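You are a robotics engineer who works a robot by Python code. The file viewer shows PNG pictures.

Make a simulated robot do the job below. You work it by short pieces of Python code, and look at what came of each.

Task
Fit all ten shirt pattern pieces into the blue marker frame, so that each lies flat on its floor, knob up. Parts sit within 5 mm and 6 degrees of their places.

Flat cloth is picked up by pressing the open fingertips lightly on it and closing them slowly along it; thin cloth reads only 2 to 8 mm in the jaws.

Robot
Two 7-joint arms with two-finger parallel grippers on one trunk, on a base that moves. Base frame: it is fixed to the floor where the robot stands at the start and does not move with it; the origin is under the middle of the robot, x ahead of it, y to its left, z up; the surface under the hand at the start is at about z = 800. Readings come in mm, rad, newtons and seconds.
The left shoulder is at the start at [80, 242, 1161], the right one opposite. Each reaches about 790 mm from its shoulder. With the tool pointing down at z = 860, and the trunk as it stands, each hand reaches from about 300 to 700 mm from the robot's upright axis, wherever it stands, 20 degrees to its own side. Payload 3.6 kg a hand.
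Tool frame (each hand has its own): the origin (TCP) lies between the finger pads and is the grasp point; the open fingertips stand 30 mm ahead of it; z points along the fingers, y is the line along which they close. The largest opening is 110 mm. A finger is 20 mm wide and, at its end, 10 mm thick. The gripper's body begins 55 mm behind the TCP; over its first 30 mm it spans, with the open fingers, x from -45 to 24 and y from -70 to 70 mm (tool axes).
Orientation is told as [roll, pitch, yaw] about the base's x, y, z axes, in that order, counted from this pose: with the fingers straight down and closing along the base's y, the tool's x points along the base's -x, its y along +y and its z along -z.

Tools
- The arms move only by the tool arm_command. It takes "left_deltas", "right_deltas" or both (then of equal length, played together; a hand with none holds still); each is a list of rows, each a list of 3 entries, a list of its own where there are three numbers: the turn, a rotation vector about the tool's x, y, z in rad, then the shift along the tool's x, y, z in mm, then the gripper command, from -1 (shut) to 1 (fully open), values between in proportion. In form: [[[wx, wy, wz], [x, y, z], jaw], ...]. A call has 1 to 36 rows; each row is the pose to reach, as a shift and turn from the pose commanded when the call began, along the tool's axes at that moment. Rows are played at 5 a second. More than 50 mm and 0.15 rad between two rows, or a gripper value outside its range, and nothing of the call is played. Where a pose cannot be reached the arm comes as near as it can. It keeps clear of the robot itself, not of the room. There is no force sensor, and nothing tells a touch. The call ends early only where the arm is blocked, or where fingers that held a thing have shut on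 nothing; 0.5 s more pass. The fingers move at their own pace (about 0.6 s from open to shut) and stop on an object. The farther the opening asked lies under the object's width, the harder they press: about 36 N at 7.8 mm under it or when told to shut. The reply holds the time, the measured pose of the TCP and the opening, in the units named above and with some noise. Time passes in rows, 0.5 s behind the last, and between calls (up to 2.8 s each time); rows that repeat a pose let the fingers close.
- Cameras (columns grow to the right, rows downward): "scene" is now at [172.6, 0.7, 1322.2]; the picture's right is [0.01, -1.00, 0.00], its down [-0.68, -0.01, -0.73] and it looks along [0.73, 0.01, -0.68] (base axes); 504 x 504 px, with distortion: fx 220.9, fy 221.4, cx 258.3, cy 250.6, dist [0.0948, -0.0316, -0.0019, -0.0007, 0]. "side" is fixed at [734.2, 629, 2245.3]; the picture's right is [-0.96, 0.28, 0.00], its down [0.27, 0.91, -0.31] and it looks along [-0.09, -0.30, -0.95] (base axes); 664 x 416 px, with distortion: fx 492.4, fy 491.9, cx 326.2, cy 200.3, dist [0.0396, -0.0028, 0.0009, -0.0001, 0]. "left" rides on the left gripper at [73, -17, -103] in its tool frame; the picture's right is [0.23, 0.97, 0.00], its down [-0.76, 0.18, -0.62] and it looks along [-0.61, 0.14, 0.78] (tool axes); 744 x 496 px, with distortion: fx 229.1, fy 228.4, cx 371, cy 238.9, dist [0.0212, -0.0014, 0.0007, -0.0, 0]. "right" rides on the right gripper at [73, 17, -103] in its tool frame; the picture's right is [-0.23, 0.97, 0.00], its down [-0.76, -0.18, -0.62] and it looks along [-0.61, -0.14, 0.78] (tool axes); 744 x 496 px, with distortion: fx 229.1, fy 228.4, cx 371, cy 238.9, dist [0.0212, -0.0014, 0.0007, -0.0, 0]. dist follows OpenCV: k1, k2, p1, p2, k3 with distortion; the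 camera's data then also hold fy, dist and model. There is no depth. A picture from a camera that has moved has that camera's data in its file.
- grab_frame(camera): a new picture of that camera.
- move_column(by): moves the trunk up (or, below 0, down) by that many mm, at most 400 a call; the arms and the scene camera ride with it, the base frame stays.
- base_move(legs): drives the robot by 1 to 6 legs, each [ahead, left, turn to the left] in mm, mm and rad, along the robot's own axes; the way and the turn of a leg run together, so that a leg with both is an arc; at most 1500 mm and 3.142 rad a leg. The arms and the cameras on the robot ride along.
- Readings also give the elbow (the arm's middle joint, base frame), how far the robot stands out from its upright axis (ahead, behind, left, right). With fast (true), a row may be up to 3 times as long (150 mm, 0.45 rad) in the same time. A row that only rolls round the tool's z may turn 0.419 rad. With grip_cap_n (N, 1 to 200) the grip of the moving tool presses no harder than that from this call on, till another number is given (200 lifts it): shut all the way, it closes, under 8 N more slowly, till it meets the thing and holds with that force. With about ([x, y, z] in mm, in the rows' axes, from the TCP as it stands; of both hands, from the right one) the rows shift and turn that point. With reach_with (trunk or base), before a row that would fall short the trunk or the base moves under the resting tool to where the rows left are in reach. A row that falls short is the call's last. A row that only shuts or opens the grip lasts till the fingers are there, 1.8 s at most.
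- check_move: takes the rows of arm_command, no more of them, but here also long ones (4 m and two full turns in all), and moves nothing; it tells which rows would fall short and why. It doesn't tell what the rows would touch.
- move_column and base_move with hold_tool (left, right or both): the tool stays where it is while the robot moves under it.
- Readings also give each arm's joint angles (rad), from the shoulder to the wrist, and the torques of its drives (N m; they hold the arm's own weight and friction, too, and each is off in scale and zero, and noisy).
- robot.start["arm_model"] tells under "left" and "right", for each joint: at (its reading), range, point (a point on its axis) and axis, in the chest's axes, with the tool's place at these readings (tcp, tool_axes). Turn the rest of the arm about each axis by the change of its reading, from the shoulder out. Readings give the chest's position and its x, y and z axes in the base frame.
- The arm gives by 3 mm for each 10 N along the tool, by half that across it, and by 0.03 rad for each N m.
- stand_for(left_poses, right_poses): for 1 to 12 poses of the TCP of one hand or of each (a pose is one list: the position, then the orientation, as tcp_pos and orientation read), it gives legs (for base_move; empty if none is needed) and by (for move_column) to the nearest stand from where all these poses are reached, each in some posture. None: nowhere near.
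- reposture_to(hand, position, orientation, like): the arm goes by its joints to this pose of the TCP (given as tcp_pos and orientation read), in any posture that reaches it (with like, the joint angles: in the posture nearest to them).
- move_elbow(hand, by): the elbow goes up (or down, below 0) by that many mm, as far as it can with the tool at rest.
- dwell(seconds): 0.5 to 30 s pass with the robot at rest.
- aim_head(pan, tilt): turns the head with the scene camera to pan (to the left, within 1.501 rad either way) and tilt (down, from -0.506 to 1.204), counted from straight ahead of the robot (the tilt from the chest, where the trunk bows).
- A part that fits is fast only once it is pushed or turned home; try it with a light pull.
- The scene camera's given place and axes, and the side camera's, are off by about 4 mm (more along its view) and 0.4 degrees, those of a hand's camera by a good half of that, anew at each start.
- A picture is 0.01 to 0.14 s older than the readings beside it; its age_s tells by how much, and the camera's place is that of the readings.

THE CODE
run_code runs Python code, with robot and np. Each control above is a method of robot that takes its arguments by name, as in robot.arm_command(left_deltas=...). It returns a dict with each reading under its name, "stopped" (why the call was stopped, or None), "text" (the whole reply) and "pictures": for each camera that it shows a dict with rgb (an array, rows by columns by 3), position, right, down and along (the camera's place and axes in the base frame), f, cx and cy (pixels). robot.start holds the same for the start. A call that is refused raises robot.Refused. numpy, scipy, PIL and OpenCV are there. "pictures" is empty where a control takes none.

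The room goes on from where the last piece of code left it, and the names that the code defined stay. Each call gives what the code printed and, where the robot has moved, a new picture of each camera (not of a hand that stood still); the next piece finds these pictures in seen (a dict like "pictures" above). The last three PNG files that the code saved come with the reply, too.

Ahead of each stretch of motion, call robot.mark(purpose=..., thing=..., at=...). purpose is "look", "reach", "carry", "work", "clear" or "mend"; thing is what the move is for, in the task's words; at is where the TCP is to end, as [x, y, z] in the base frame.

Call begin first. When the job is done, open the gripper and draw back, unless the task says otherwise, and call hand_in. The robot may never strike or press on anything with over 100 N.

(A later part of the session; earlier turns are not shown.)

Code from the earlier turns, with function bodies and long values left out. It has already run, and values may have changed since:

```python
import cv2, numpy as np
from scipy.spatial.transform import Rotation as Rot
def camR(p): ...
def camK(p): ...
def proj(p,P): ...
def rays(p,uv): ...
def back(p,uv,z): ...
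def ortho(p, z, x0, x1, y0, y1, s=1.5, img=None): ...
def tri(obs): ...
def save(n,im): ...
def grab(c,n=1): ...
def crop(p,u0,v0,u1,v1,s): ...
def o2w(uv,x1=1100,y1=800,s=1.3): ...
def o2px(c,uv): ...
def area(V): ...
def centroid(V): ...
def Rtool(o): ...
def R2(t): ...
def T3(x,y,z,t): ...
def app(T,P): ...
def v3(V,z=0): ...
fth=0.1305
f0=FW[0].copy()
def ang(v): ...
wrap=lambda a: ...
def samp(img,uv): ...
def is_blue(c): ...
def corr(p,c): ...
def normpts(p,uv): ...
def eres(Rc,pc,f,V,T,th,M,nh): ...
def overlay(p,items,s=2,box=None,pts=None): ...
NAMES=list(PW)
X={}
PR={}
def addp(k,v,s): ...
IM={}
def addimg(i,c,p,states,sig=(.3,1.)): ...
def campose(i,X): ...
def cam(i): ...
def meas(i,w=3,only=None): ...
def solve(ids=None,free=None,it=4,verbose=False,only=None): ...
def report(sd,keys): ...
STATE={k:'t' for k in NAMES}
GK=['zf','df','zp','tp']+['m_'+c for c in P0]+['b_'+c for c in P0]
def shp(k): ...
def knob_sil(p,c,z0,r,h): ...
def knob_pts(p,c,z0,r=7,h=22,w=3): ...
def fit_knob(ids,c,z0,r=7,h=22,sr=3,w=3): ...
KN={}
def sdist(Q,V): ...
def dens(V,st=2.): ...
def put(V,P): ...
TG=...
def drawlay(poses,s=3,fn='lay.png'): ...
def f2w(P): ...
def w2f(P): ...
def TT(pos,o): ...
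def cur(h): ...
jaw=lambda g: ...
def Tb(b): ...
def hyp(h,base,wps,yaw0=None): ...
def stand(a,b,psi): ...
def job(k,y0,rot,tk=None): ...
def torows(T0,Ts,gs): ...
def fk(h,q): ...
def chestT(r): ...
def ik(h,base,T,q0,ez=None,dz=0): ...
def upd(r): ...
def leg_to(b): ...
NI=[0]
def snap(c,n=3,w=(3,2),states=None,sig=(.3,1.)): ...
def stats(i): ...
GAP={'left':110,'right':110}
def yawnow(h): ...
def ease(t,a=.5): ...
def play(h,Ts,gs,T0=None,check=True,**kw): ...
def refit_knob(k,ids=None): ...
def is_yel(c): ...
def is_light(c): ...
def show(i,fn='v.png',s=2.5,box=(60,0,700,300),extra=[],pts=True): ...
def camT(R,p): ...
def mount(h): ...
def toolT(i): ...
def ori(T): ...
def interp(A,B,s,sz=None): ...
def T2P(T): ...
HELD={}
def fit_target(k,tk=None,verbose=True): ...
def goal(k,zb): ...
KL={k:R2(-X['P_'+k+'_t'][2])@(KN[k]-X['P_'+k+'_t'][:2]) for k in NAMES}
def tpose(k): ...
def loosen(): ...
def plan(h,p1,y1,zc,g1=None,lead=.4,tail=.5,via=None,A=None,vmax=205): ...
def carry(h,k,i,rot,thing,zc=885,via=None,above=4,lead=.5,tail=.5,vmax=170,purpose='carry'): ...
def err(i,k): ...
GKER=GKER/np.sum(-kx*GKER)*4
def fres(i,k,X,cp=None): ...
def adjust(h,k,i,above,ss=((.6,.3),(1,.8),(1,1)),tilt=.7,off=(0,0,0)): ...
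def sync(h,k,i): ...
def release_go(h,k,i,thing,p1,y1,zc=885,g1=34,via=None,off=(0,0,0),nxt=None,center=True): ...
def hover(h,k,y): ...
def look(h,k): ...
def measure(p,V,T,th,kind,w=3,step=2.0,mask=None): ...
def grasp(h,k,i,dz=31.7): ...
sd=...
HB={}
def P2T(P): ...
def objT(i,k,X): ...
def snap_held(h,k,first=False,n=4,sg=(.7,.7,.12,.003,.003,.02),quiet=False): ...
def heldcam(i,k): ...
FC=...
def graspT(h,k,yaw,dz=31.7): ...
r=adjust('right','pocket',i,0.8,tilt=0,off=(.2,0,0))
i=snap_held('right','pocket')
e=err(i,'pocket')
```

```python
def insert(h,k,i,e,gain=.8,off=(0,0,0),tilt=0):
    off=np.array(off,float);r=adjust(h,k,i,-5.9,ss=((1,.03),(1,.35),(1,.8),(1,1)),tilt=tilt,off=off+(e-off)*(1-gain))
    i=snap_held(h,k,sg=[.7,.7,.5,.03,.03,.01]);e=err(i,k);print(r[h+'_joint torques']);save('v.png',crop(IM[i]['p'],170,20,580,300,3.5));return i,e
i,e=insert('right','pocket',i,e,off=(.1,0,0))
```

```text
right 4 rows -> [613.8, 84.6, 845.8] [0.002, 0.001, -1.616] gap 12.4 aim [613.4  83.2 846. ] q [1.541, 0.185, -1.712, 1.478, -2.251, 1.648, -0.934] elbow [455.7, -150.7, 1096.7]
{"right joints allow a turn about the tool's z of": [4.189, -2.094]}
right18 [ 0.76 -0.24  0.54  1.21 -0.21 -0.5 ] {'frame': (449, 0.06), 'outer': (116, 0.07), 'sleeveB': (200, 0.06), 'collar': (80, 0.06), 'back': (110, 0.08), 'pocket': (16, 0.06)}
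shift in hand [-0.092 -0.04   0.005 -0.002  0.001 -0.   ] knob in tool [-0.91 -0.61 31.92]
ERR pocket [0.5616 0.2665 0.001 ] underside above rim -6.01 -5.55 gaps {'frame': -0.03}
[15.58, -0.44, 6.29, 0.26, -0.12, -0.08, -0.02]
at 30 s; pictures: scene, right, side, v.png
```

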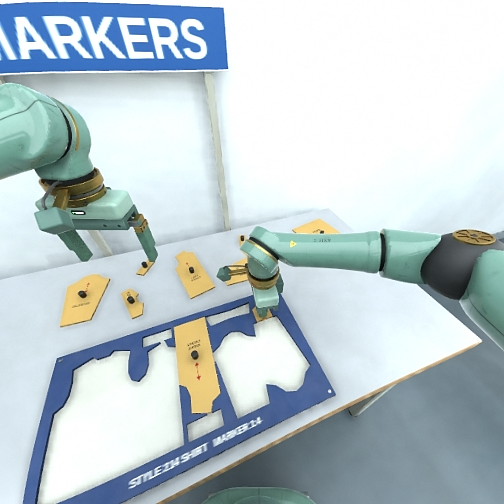

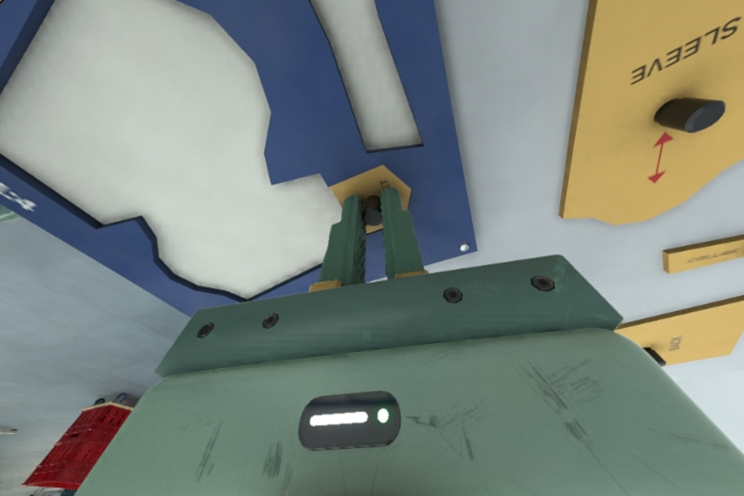

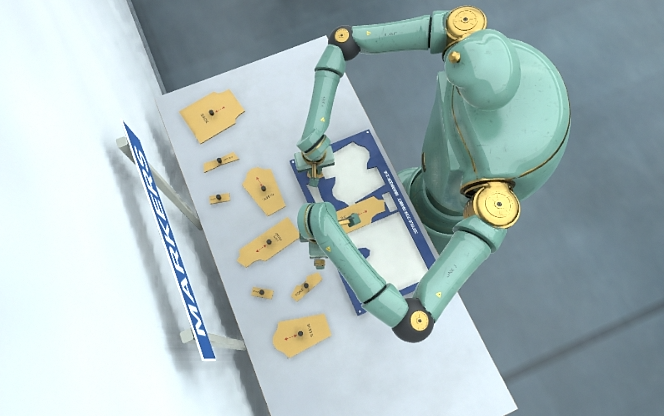

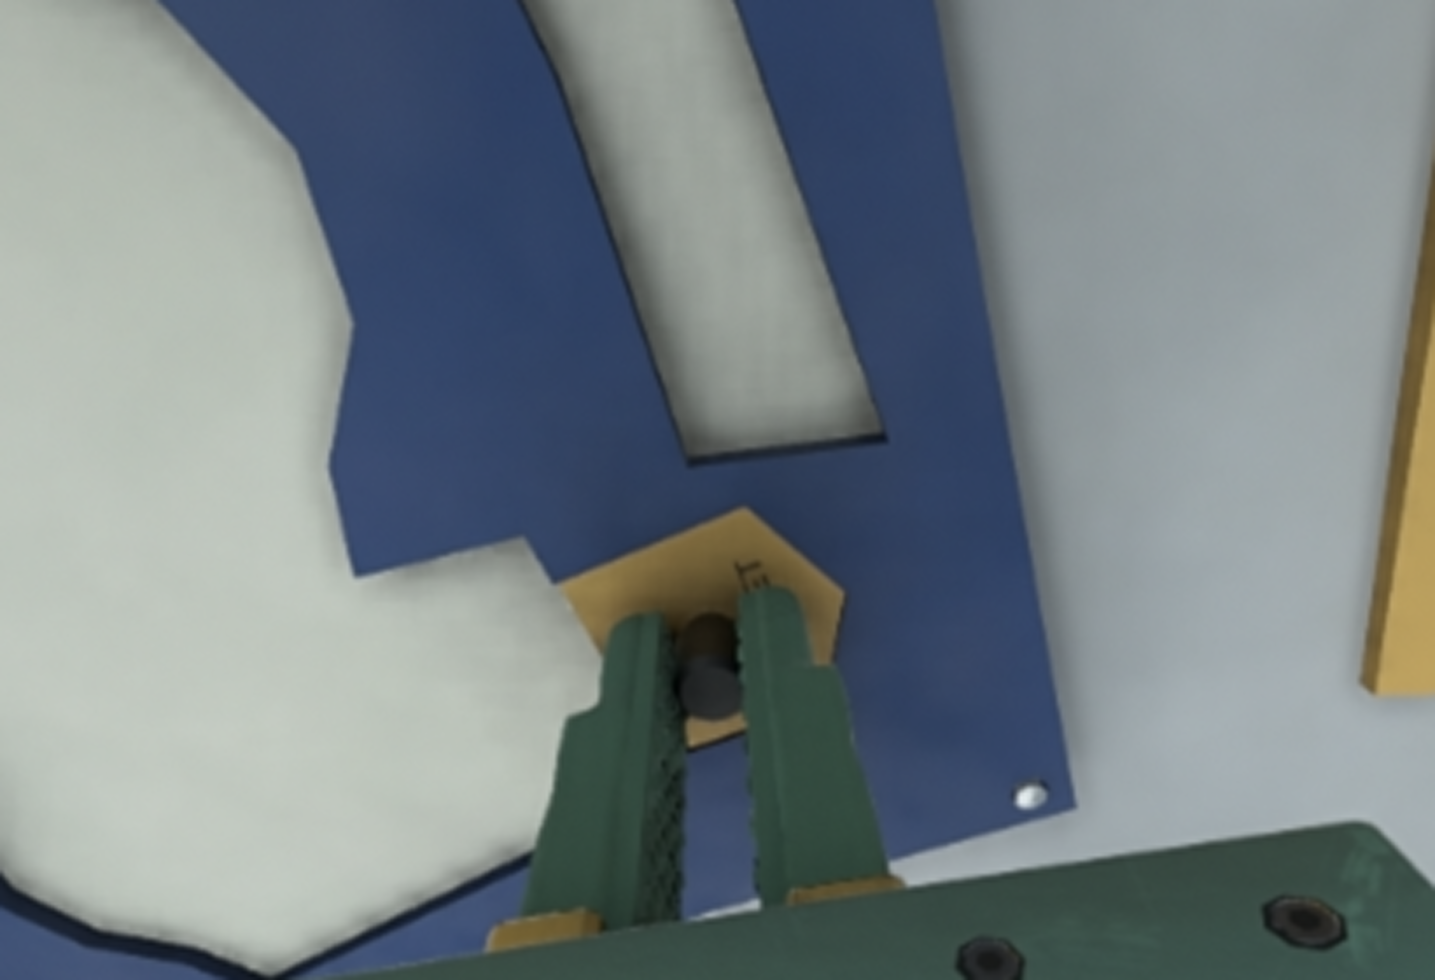

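```python
r=release_go('right','pocket',i,'pocket pattern piece',[556,-258,925],-170,zc=925,center=False)
refit_knob('yoke')
robot.mark(purpose='reach',thing='yoke pattern piece',at=[*map(float,KN['yoke']),838.])
A=toolT('left1');Ts,gs=plan('left',hover('left','yoke',-56),np.radians(-56),A[2,3],38,A=A,tail=.2)
r=play('left',Ts,gs,A)
i=look('left','yoke');show(i,box=(200,0,600,300),s=3.5)
```

```text
right 2 rows -> [614.7, 85.0, 845.7] [0.0, 0.001, -1.616] gap 28.5 aim [614.   83.8 845.9] q [1.539, 0.185, -1.712, 1.478, -2.251, 1.648, -0.934] elbow [456.4, -149.9, 1095.9]
{"right joints allow a turn about the tool's z of": [4.189, -2.094]}
right 15 rows -> [556.8, -258.2, 925.4] [0.0, -0.002, -2.971] gap 34.4 aim [ 556. -258.  925.] q [1.611, 1.047, -1.541, 1.682, -2.211, 1.81, -0.346] elbow [279.6, -340.0, 1136.0]
{"right joints allow a turn about the tool's z of": [3.665, -2.793]}
knob yoke [733.01 412.3    6.25  17.02] 7 0.17
left 10 rows -> [731.6, 414.1, 871.7] [0.0, -0.001, -0.977] gap 39.0 aim [733.  412.3 872. ] q [1.201, 0.944, -1.117, 1.599, 1.888, -1.925, 0.469] elbow [511.5, 605.6, 1068.1]
{"left joints allow a turn about the tool's z of": [3.665, -2.618]}
left19 [-0.96  0.96 -0.58  0.68 -0.3  -0.53] {'frame': (377, 0.06), 'outer': (102, 0.05), 'sleeveA': (172, 0.05), 'cuffA': (9, 0.03), 'yoke': (83, 0.05), 'pocket': (16, 0.09), 'rfront': (104, 0.05)}
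knob yoke [732.95 411.99   6.29  17.42] 8 0.21
yoke [[-15.27, 50.47], [-16.47, -48.09], [7.34, -51.35], [20.61, -18.6], [12.95, -11.26], [12.67, 11.78], [20.79, 20.1], [8.94, 53.2]] knob [-0.28923395  1.12790213] [-0.38314494  1.02958474]
target yoke [196.7693 -72.4497   0.0103   0.7671] min gap 0.35
placed pocket [0.7217 0.5658 0.002 ]
placed rfront [0.0028 0.6233 0.0028]
at 37 s; pictures: scene, right, left, side, v.png
```

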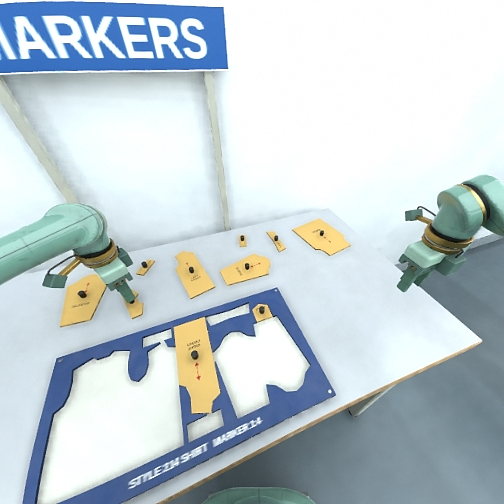

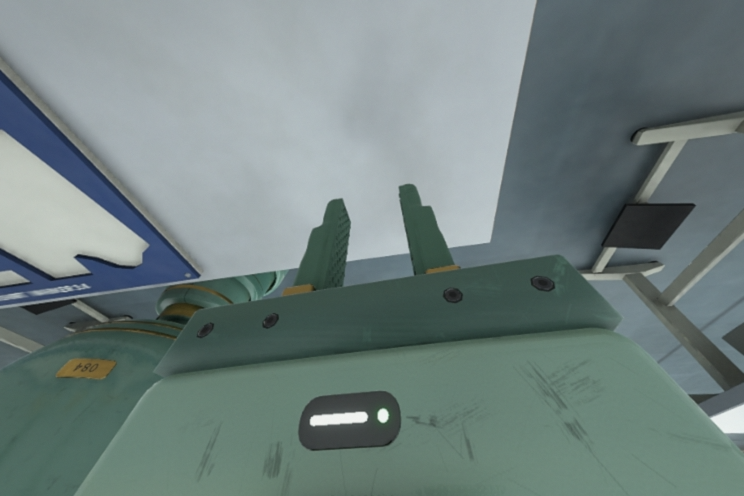

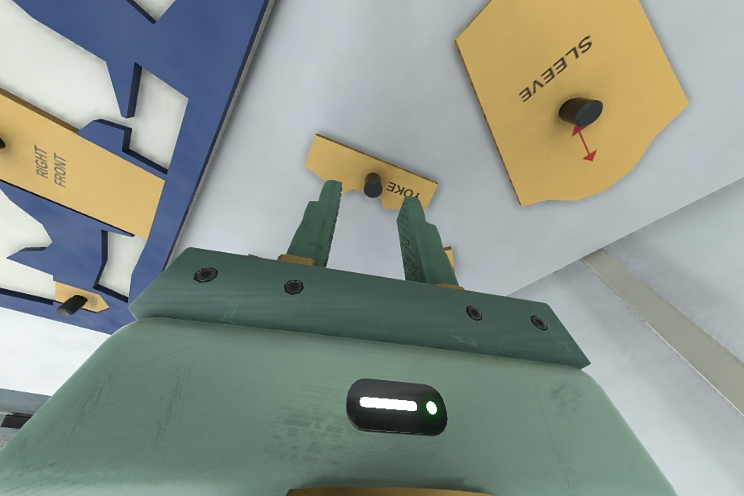

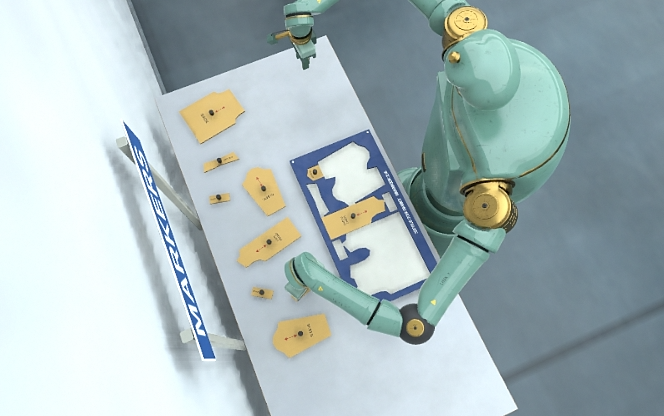

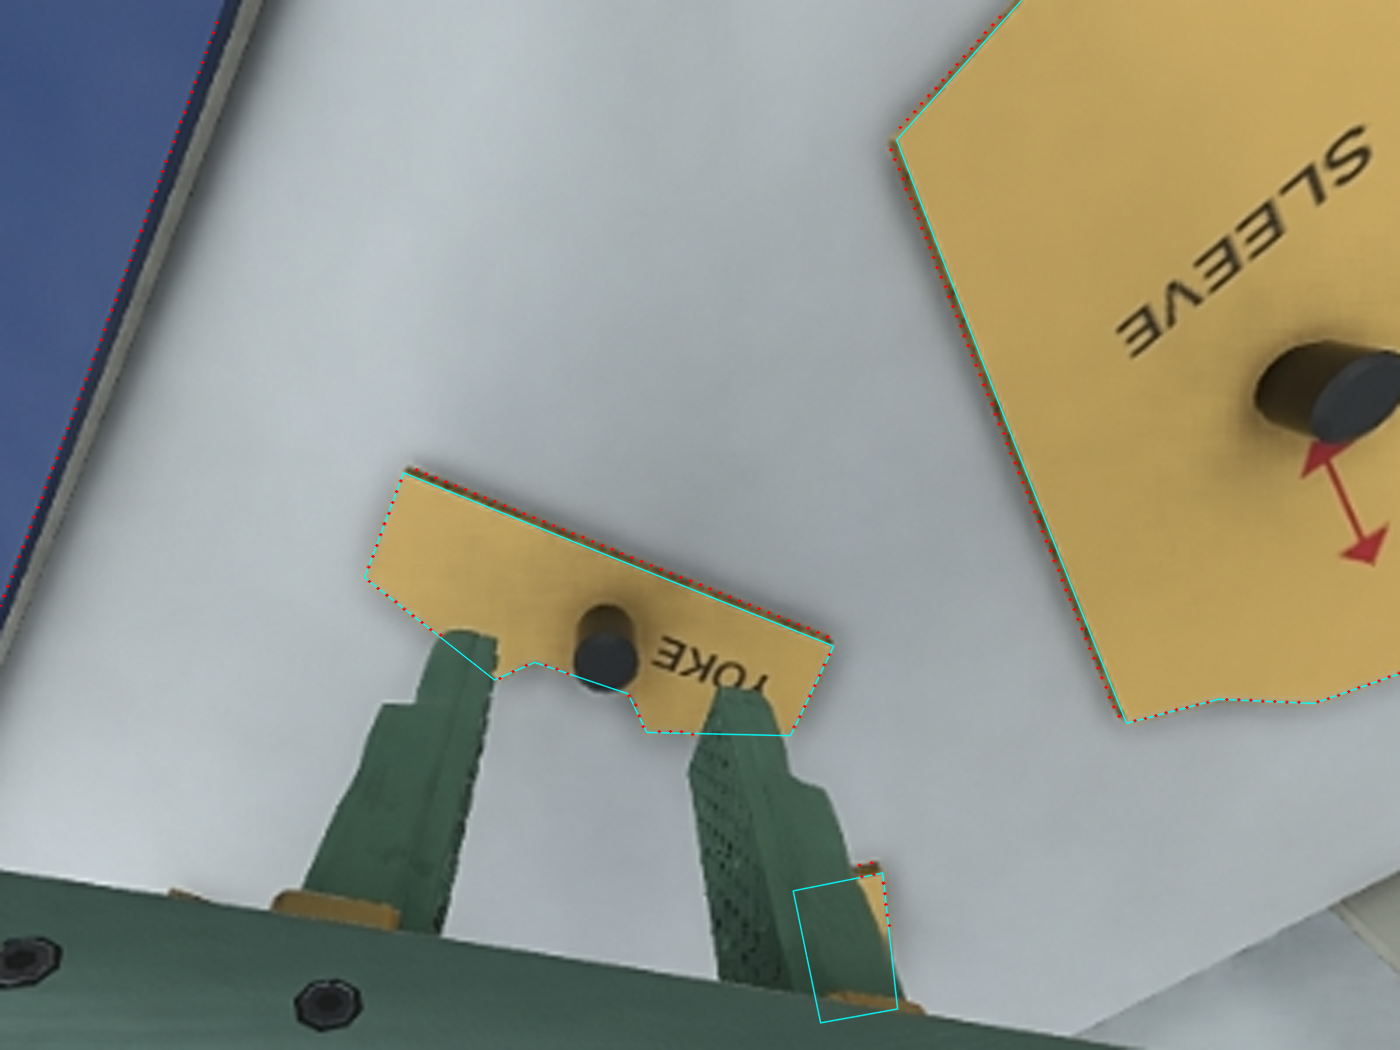

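```python
def arrive(h,k):
    i=snap_held(h,k);loosen();sd=solve(it=2);sync(h,k,i);fit_target(k);e=err(i,k);show(i);return i,e
i=grasp('left','yoke',i,31.8)
r=carry('left','yoke',i,72,'yoke pattern piece',866,tail=.3,above=3)
if not r['stopped']: i,e=arrive('left','yoke')
```

```text
left 5 rows -> [732.1, 412.0, 839.2] [-0.002, 0.001, -0.974] gap 12.7 aim [733.  412.  837.8] q [1.14, 0.913, -1.115, 1.548, 1.806, -1.848, 0.408] elbow [514.6, 597.9, 1054.3]
{"left joints allow a turn about the tool's z of": [3.491, -2.618]}
left20 [-0.78  1.07  1.54 -1.64 -1.6  -1.13] {'frame': (296, 0.07), 'outer': (126, 0.05), 'sleeveA': (224, 0.07), 'cuffA': (25, 0.09), 'pocket': (16, 0.1), 'rfront': (41, 0.05), 'yoke': (138, 0.07)}
shift in hand [ 0.336 -1.273  0.018 -0.    -0.001 -0.001] knob in tool [ 0.23 -1.2  32.96]
left 17 rows -> [578.1, 442.9, 855.2] [0.003, -0.003, 0.283] gap 12.7 aim [578.4 442.9 856. ] q [1.054, 1.332, -1.241, 2.227, 1.744, -1.679, 1.932] elbow [433.8, 687.1, 1104.7]
{"left joints allow a turn about the tool's z of": [4.887, -1.047]}
left21 [-0.45  0.06 -0.94  0.13  0.   -0.45] {'frame': (457, 0.07), 'outer': (240, 0.06), 'lfront': (155, 0.13), 'rfront': (82, 0.13), 'yoke': (120, 0.41)}
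shift in hand [-0.844 -0.034  0.002 -0.001 -0.001  0.025] knob in tool [ 1.4  -1.1  32.79]
target yoke [196.8915 -72.3033   0.0105   0.7748] min gap 0.26
ERR yoke [-2.4979 -0.0053  0.0224] underside above rim 2.72 3.45 gaps {'frame': 0.18}
at 42 s; pictures: scene, left, side, v.png
```

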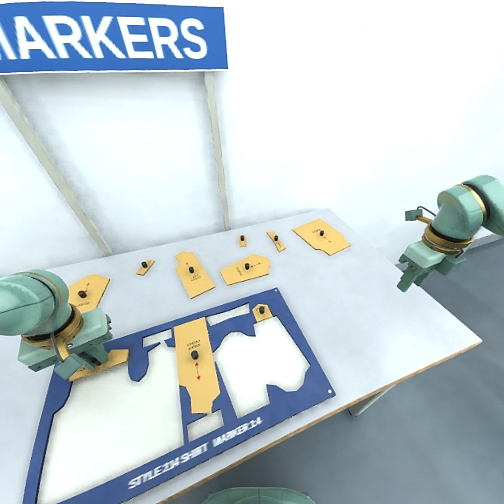

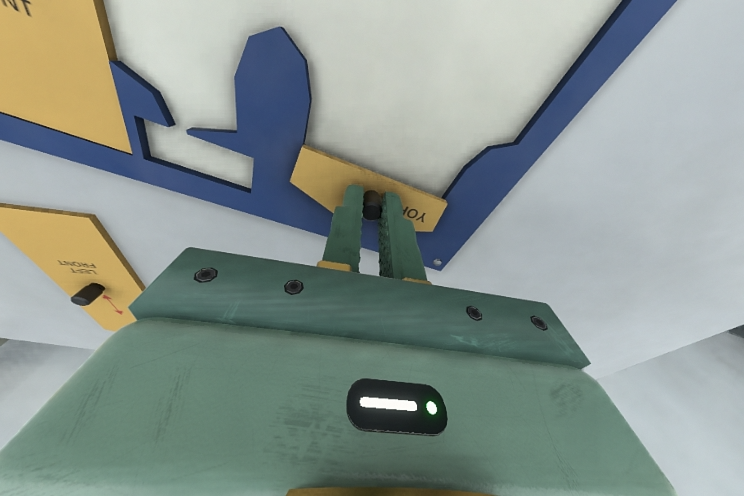

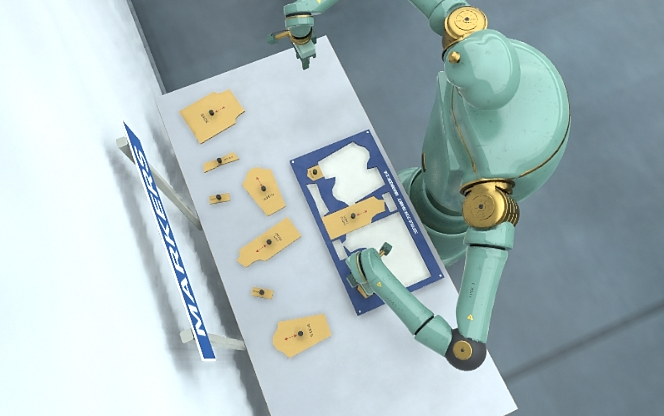

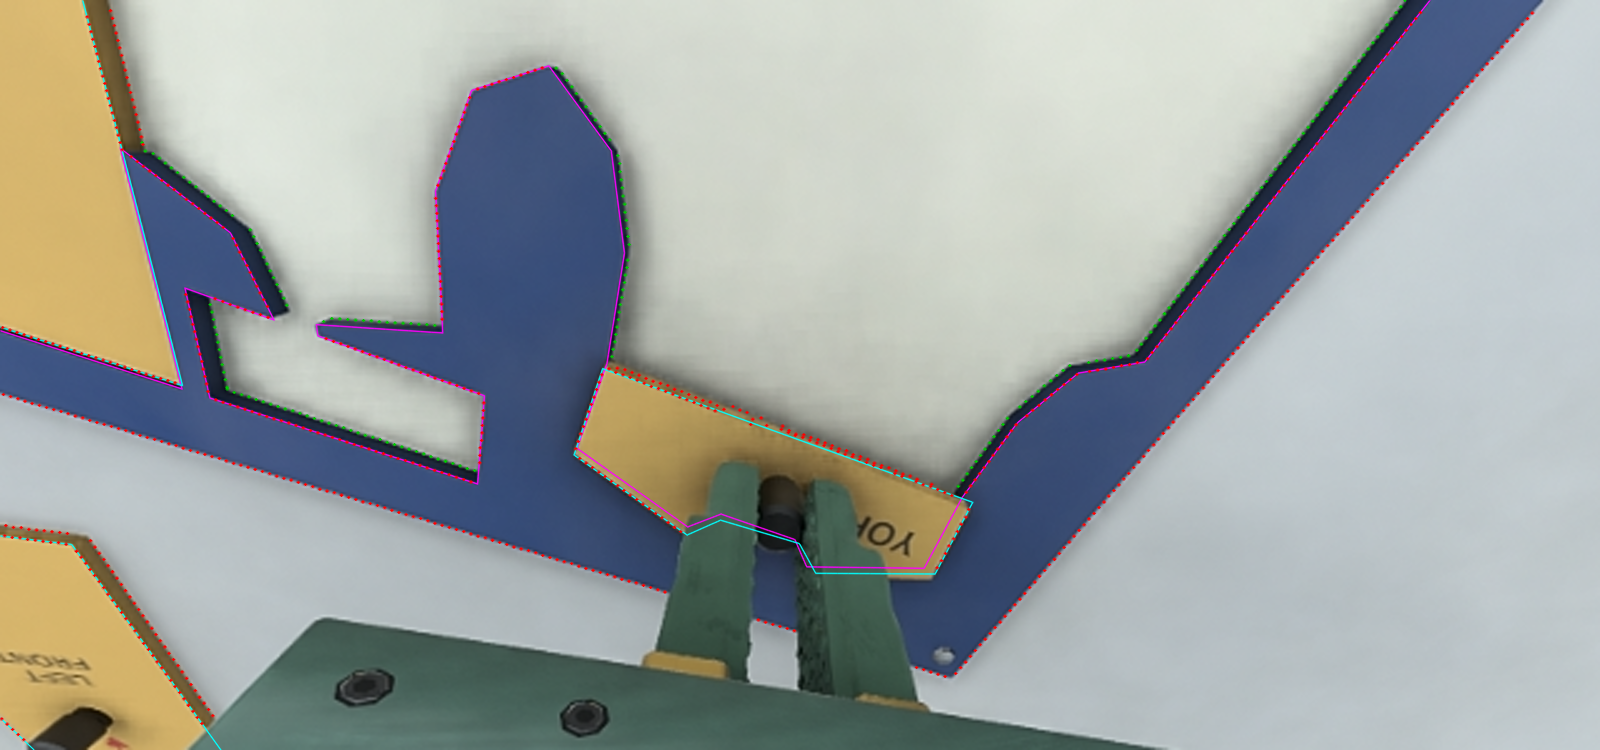

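```python
_measure=measure
def measure(p,V,T,th,kind,w=3,step=2.0,mask=None):
    M=_measure(p,V,T,th,kind,w,step,mask)
    if kind=='p' and len(M):
        if T[2,3]>818: M=M[~((M[:,1]==0)&(M[:,4]>0))]   # lifted: the wall is as bright as the top
    return M
def snap_held(h,k,first=False,n=4,sg=(.7,.7,.12,.003,.003,.02),quiet=False,ws=None):
    if first: P=tpose(k)
    i=snap(h,n,(4,2),{o:s for o,s in STATE.items() if o!=k},(.6,1.3));STATE[k]='c'+str(NI[0]);IM[i]['states'][k]=STATE[k];key='P_'+k+'_'+STATE[k]
    if first: HB[key]=np.linalg.inv(camT(*campose(i,X)))@T3(P[0],P[1],X['zp'][0]+.05,P[2]);sg=[2,2,.15,.003,.003,.05]
    else: HB[key]=HELD[h].copy()
    addp(key,np.zeros(6),sg)
    for w in ws or ((4,3,2) if first else (2.5,2,1.5)):
        meas(i,w,[k])
        if k in IM[i]['M']: solve([i],lambda q:q==key,3,only=[k])
    sync(h,k,i);Hn=HELD[h]
    if first: FC[h].append(app(Hn,np.r_[KL[k],0]))
    if not quiet: stats(i)
    print('shift in hand',X[key].round(3),'knob in tool',app(mount(h)@Hn,np.r_[KL[k],0]).round(2))
    return i
IM.pop('left21');sd=solve(it=2);sync('left','yoke','left20')
i,e=arrive('left','yoke');report(sd,GK[:8]);print(shp('yoke').round(2).tolist())
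def gapsof(k):
    V=shp(k);n=len(V);print([sdist(put(V[j]+np.array([[.1],[.5],[.9]])*(V[(j+1)%n]-V[j]),TG[k]),shp('frame')).round(2).tolist() for j in range(n)])
gapsof('yoke')
```

```text
left22 [-0.33 -0.11 -1.19  0.54  0.3  -0.18] {'frame': (456, 0.07), 'outer': (239, 0.06), 'lfront': (155, 0.14), 'rfront': (82, 0.15), 'yoke': (79, 0.15)}
shift in hand [ 0.137 -0.019  0.012  0.001  0.    -0.   ] knob in tool [ 0.35 -1.25 32.77]
target yoke [196.9023 -72.4048   0.0107   0.7544] min gap 0.35
ERR yoke [-1.5145  0.0211 -0.002 ] underside above rim 2.66 3.5 gaps {'frame': 0.5}
zf [814.997] +- [0.39]
df [5.914] +- [0.04]
zp [806.024] +- [0.38]
tp [4.996] +- [0.03]
m_side [ 0.032 -1.028  1.464 -1.27  -0.889 -1.631] +- [2.08 2.11 1.06 1.38 1.36 0.69]
m_scene [-3.154 -0.343 -3.863 -2.985  5.927  0.964] +- [0.59 0.67 0.61 1.12 1.07 0.97]
m_left [ 0.547  1.011 -0.821 -0.145 -4.52   1.633] +- [0.35 0.39 0.45 0.73 0.73 0.74]
m_right [-1.546 -0.433  0.665  0.363  0.185 -1.067] +- [0.21 0.3  0.35 0.46 0.53 0.56]
[[-15.36, 50.69], [-16.6, -48.02], [7.31, -51.29], [20.43, -18.43], [12.85, -11.2], [12.57, 11.87], [20.64, 20.15], [8.89, 53.23]]
[[10.64, 29.58, 10.6], [0.74, 0.77, 0.8], [0.88, 0.72, 0.55], [0.55, 0.69, 0.84], [0.59, 0.87, 1.16], [0.44, 0.62, 0.92], [0.92, 0.77, 0.62], [0.67, 0.74, 0.81]]
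at 42 s; pictures: v.png
```

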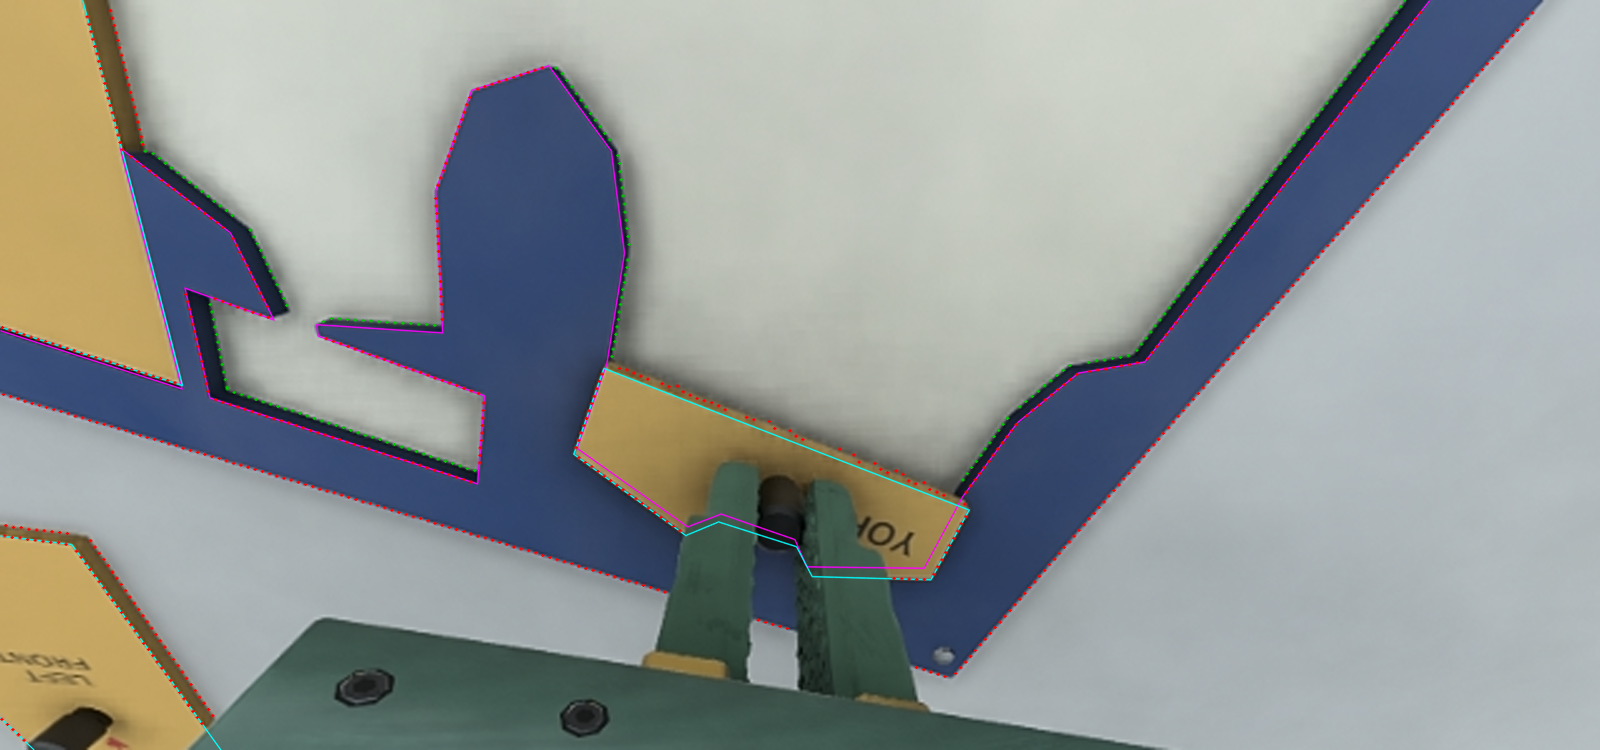

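```python
i,e=insert('left','yoke',i,e,gain=1,off=(-.6,0,0))
```

```text
left 4 rows -> [579.3, 444.1, 846.8] [0.001, 0.0, 0.283] gap 12.7 aim [578.  442.7 846.9] q [1.033, 1.323, -1.248, 2.208, 1.716, -1.651, 1.911] elbow [435.5, 687.9, 1102.6]
{"left joints allow a turn about the tool's z of": [4.887, -1.047]}
left23 [-0.66 -0.67 -1.36 -0.34 -0.37  0.54] {'frame': (495, 0.05), 'outer': (246, 0.04), 'lfront': (146, 0.05), 'rfront': (77, 0.04), 'yoke': (117, 0.05)}
shift in hand [-0.172 -0.077  0.088 -0.002 -0.01  -0.002] knob in tool [ 0.73 -1.36 32.64]
ERR yoke [-0.6606  0.3837 -0.0056] underside above rim -6.03 -5.47 gaps {'frame': 0.28}
[5.95, 4.64, 5.08, 1.01, -0.03, -0.14, -0.01]
at 43 s; pictures: scene, left, side, v.png
```

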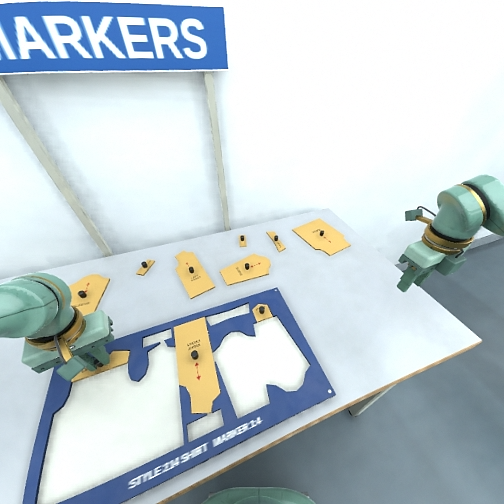

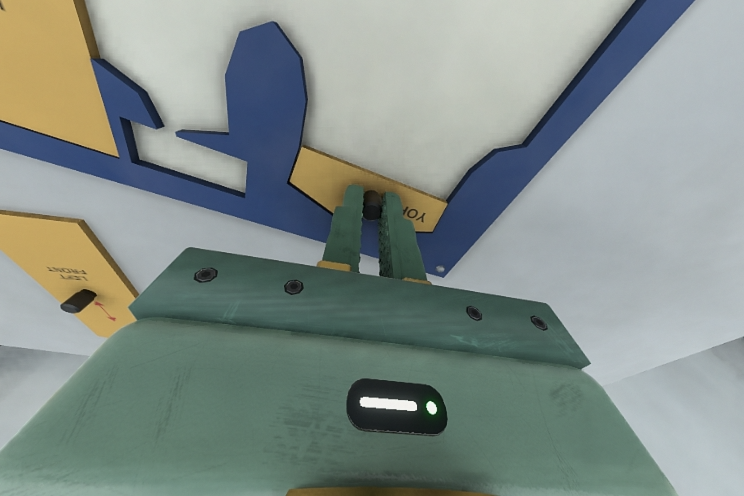

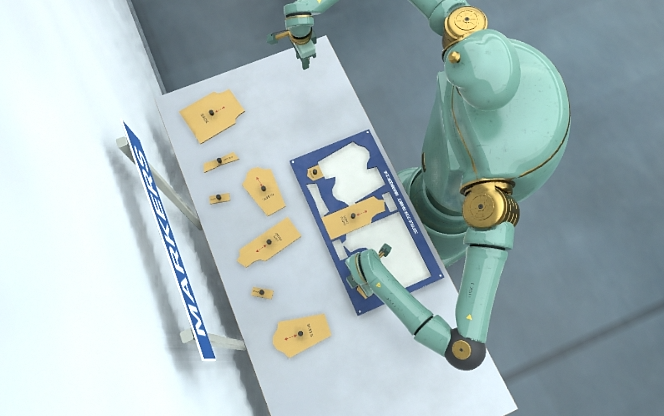

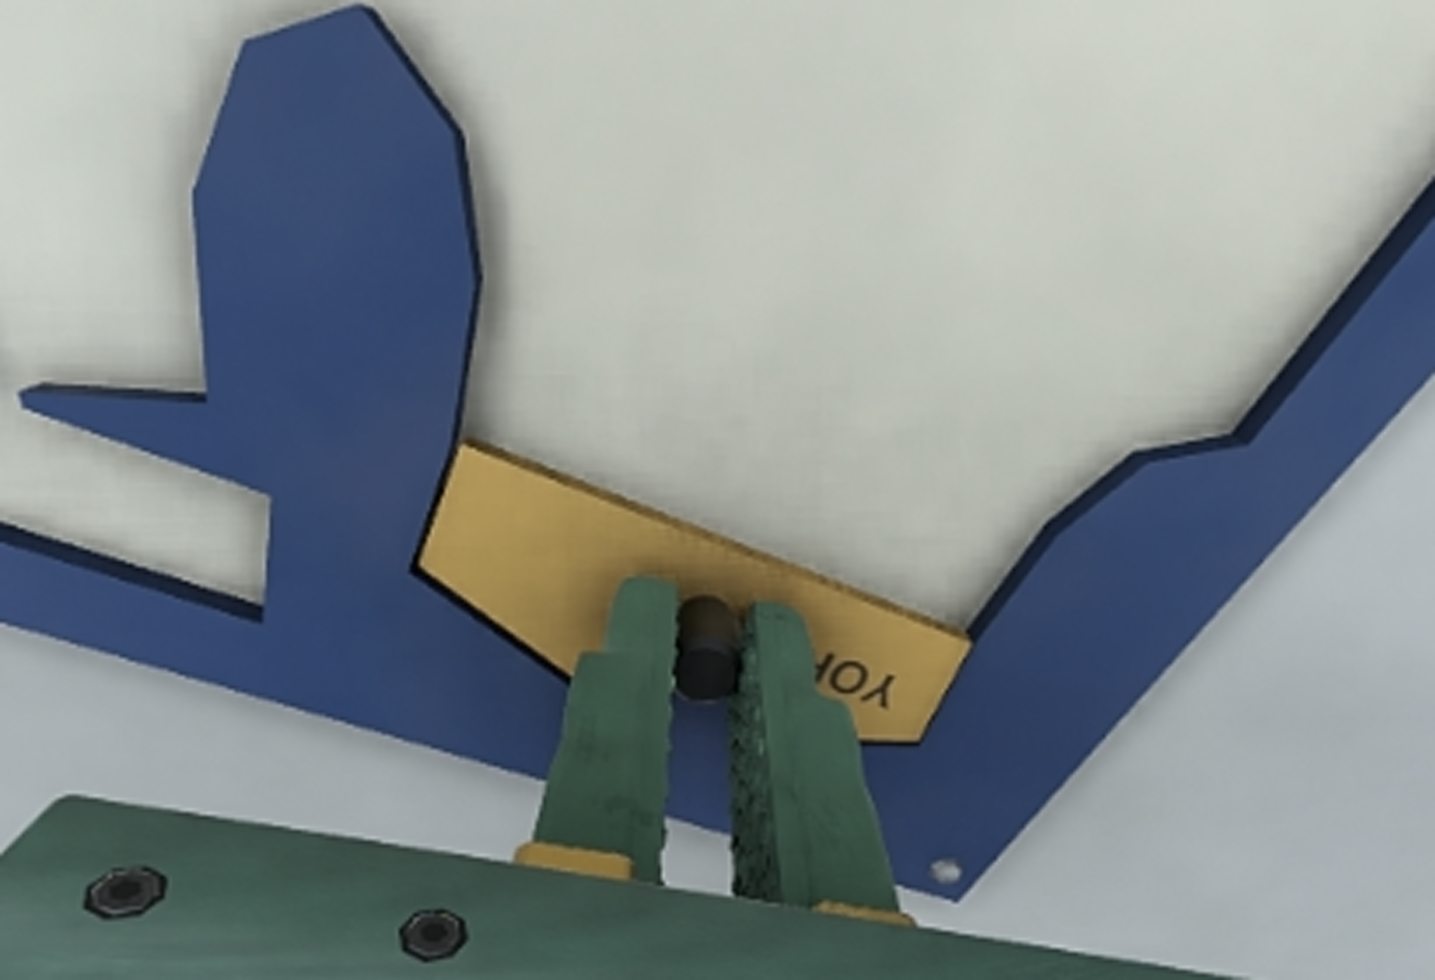

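```python
def slide(h,k,i,off,dz=.15):
    A=toolT(i);e=T2P(objT(i,k,X)[0]);P=f2w(TG[k]+np.array(off))
    B=T3(P[0],P[1],dz,P[2])@np.linalg.inv(T3(e[0],e[1],0,e[5]))@A
    play(h,[interp(A,B,.6),B],[0,0],A,check=False)
    i=snap_held(h,k,sg=[.7,.7,.3,.01,.01,.02],quiet=True);return i,err(i,k)
def release_go(h,k,i,thing,p1,y1,zc=885,g1=34,via=None,nxt=None):
    A=toolT(i);P=T2P(objT(i,k,X)[0])[[0,1,5]]
    robot.mark(purpose='clear',thing=thing,at=(A[:3,3]+[0,0,35]).tolist())
    r=play(h,[A],[28],A,check=False)
    STATE[k]='f';addp('P_'+k+'_f',P,[.5,.5,.01])
    if nxt: robot.mark(purpose='reach',thing=nxt,at=[float(p1[0]),float(p1[1]),838.])
    else: robot.mark(purpose='clear',thing=thing,at=[float(a) for a in p1])
    Ts,gs=plan(h,p1,np.radians(y1),zc,g1,.35,.1,via,A)
    return play(h,Ts,gs,A)
i,e=slide('left','yoke',i,(1.3,0,0))
if e[0]>0:
    refit_knob('cuffA')
    r=release_go('left','yoke',i,'yoke pattern piece',hover('left','cuffA',55),55,zc=880,g1=38,nxt='cuff pattern piece')
    i=look('left','cuffA');show(i,box=(200,0,600,300),s=3.5)
```

```text
left 2 rows -> [578.5, 445.2, 846.6] [0.003, 0.002, 0.293] gap 12.7 aim [580.2 443.3 847.1] q [1.035, 1.323, -1.246, 2.203, 1.719, -1.651, 1.915] elbow [435.9, 685.9, 1104.5]
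{"left joints allow a turn about the tool's z of": [4.887, -1.047]}
shift in hand [-0.003  0.013 -0.019 -0.     0.002 -0.001] knob in tool [ 0.69 -1.6  32.61]
ERR yoke [0.3476 0.4731 0.0024] underside above rim -5.95 -5.52 gaps {'frame': -0.14}
knob cuffA [860.67 395.07   6.1   17.09] 6 0.14
left 1 rows -> [580.1, 444.1, 845.6] [0.003, 0.002, 0.293] gap 28.3 aim [579.2 443.8 846.9] q [1.033, 1.319, -1.246, 2.199, 1.717, -1.651, 1.915] elbow [436.7, 685.7, 1100.0]
{"left joints allow a turn about the tool's z of": [4.887, -1.047]}
left 13 rows -> [860.3, 395.8, 872.7] [0.001, -0.004, 0.958] gap 38.6 aim [859.5 395.9 872. ] q [1.443, 0.492, -1.171, 0.661, 1.787, -1.834, 1.904] elbow [580.3, 473.2, 1083.2]
{"left joints allow a turn about the tool's z of": [4.887, -1.047]}
left25 [ 0.25 -1.18  0.01  0.4  -2.02  0.61] {'outer': (29, 0.11), 'sleeveA': (132, 0.07), 'cuffA': (56, 0.09), 'lfront': (68, 0.08)}
knob cuffA [860.76 395.65   6.39  16.87] 7 0.16
cuffA [[13.93, 30.36], [-10.81, 29.94], [-9.7, -30.86], [15.09, -30.68]] knob [ 2.64331255 -0.35833189] [ 2.13588973 -0.32333121]
target cuffA [ 210.7113 -178.6326   -0.0226    0.7017] min gap 0.45
placed yoke [0.3476 0.4731 0.0024]
placed pocket [0.6582 0.6372 0.0018]
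placed rfront [0.0329 0.8672 0.0018]
at 47 s; pictures: scene, left, side, v.png
```

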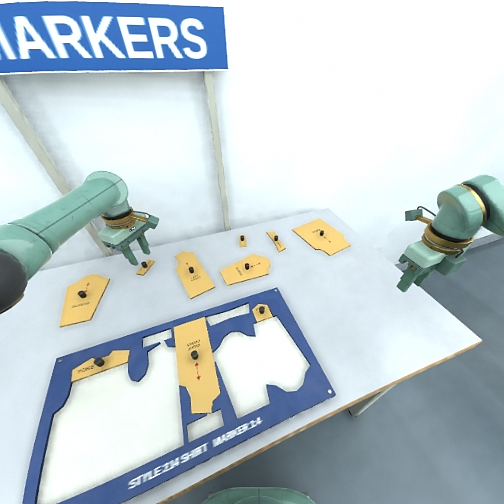

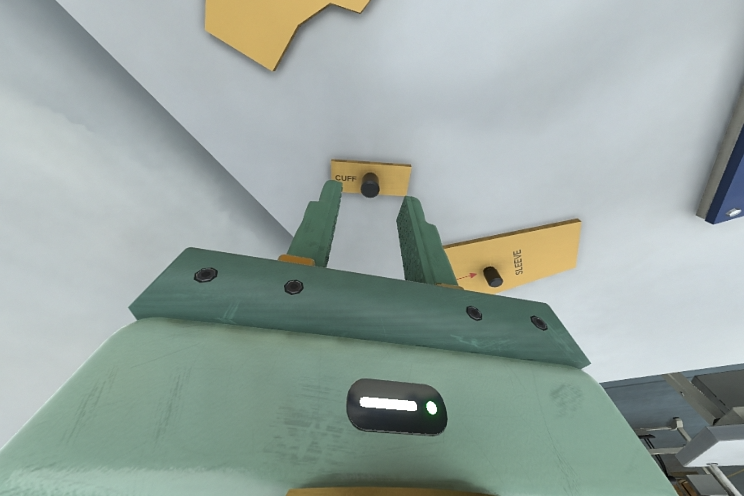

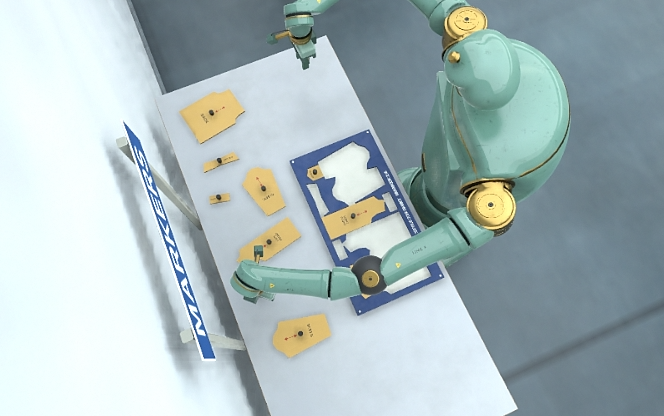

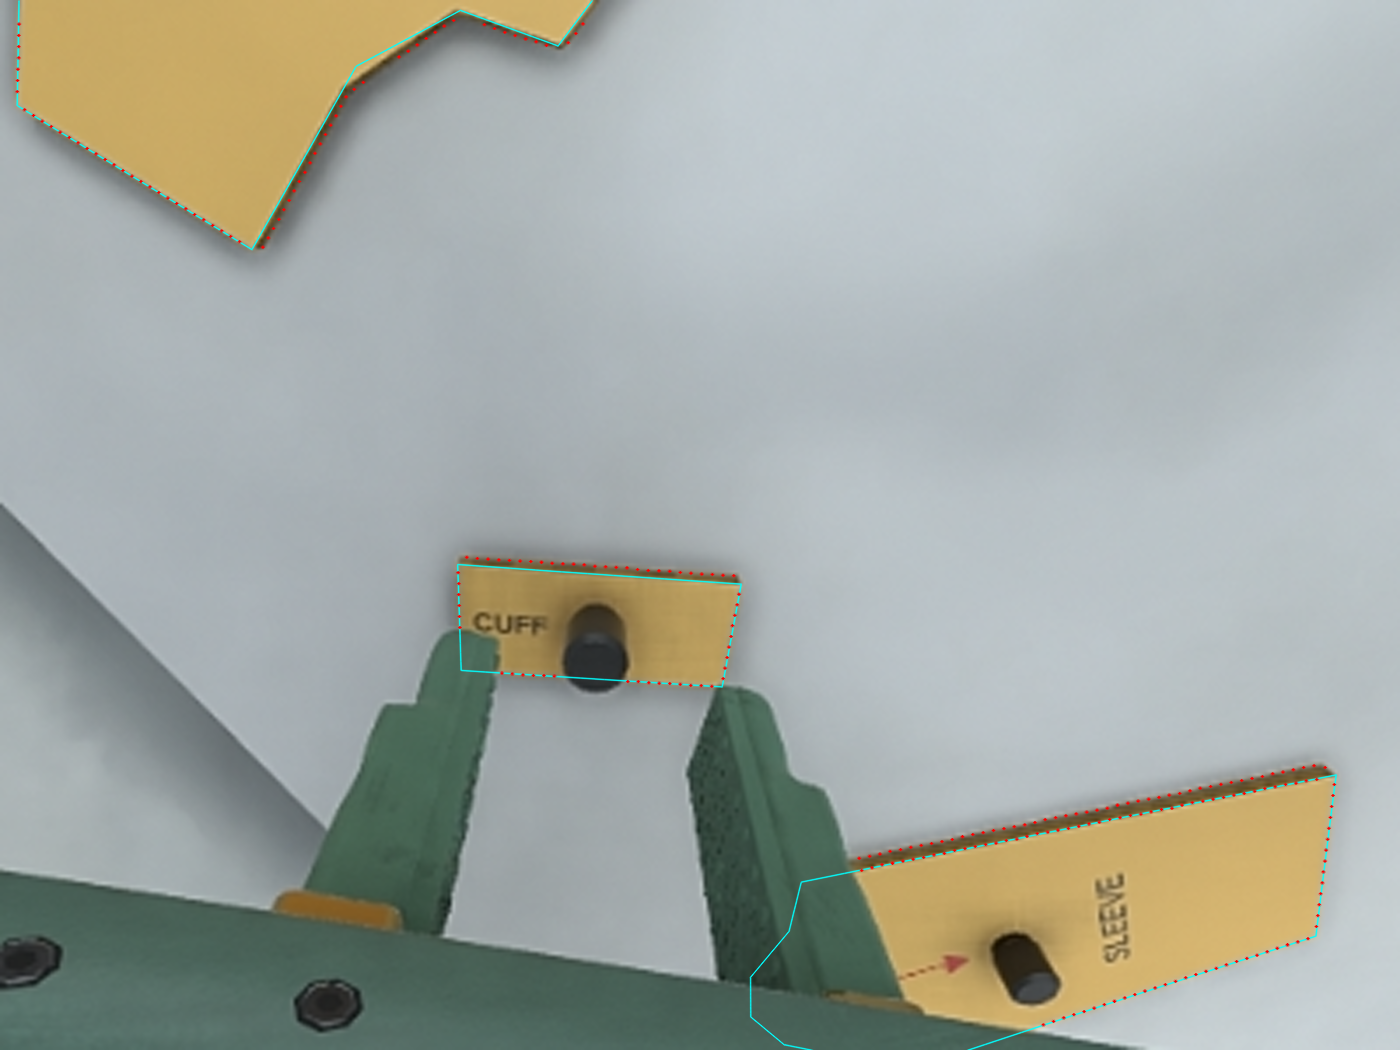

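```python
i=grasp('left','cuffA',i,31.5)
r=carry('left','cuffA',i,-56,'cuff pattern piece',866,tail=.4,above=3)
if not r['stopped']: i,e=arrive('left','cuffA');gapsof('cuffA')
```

```text
left 5 rows -> [862.1, 397.1, 839.8] [-0.001, -0.005, 0.958] gap 12.2 aim [859.9 396.3 837.5] q [1.412, 0.428, -1.169, 0.518, 1.723, -1.726, 1.784] elbow [581.0, 451.5, 1077.8]
{"left joints allow a turn about the tool's z of": [4.712, -1.222]}
left26 [ 0.85 -0.98  0.05  0.32 -1.59  1.77] {'sleeveA': (152, 0.07), 'lfront': (82, 0.1), 'cuffA': (76, 0.09)}
shift in hand [-0.528 -0.833 -0.046 -0.    -0.     0.005] knob in tool [ 1.54 -1.12 32.55]
left 16 rows -> [612.4, 337.5, 854.5] [-0.004, -0.002, -0.035] gap 12.2 aim [610.7 338.  855.6] q [1.14, 0.951, -1.241, 2.063, 1.812, -1.915, 1.874] elbow [509.5, 610.6, 1054.7]
{"left joints allow a turn about the tool's z of": [5.236, -1.047]}
left27 [-0.15  0.08  0.14  0.49 -0.57  0.07] {'frame': (504, 0.09), 'outer': (237, 0.07), 'sleeveA': (37, 0.07), 'yoke': (111, 0.37), 'sleeveB': (149, 0.07), 'collar': (71, 0.04), 'rfront': (142, 0.13), 'cuffA': (41, 0.15)}
shift in hand [ 0.32   0.01  -0.012  0.     0.     0.001] knob in tool [ 1.21 -1.   32.47]
target cuffA [ 210.6393 -178.5808   -0.0241    0.7277] min gap 0.6
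ERR cuffA [ 2.2205 -0.2543  0.0006] underside above rim 2.75 3.12 gaps {'frame': -1.51}
[[0.7, 0.67, 0.64], [0.75, 0.76, 0.73], [0.72, 0.67, 0.61], [0.73, 0.75, 0.77]]
at 52 s; pictures: scene, left, side, v.png
```

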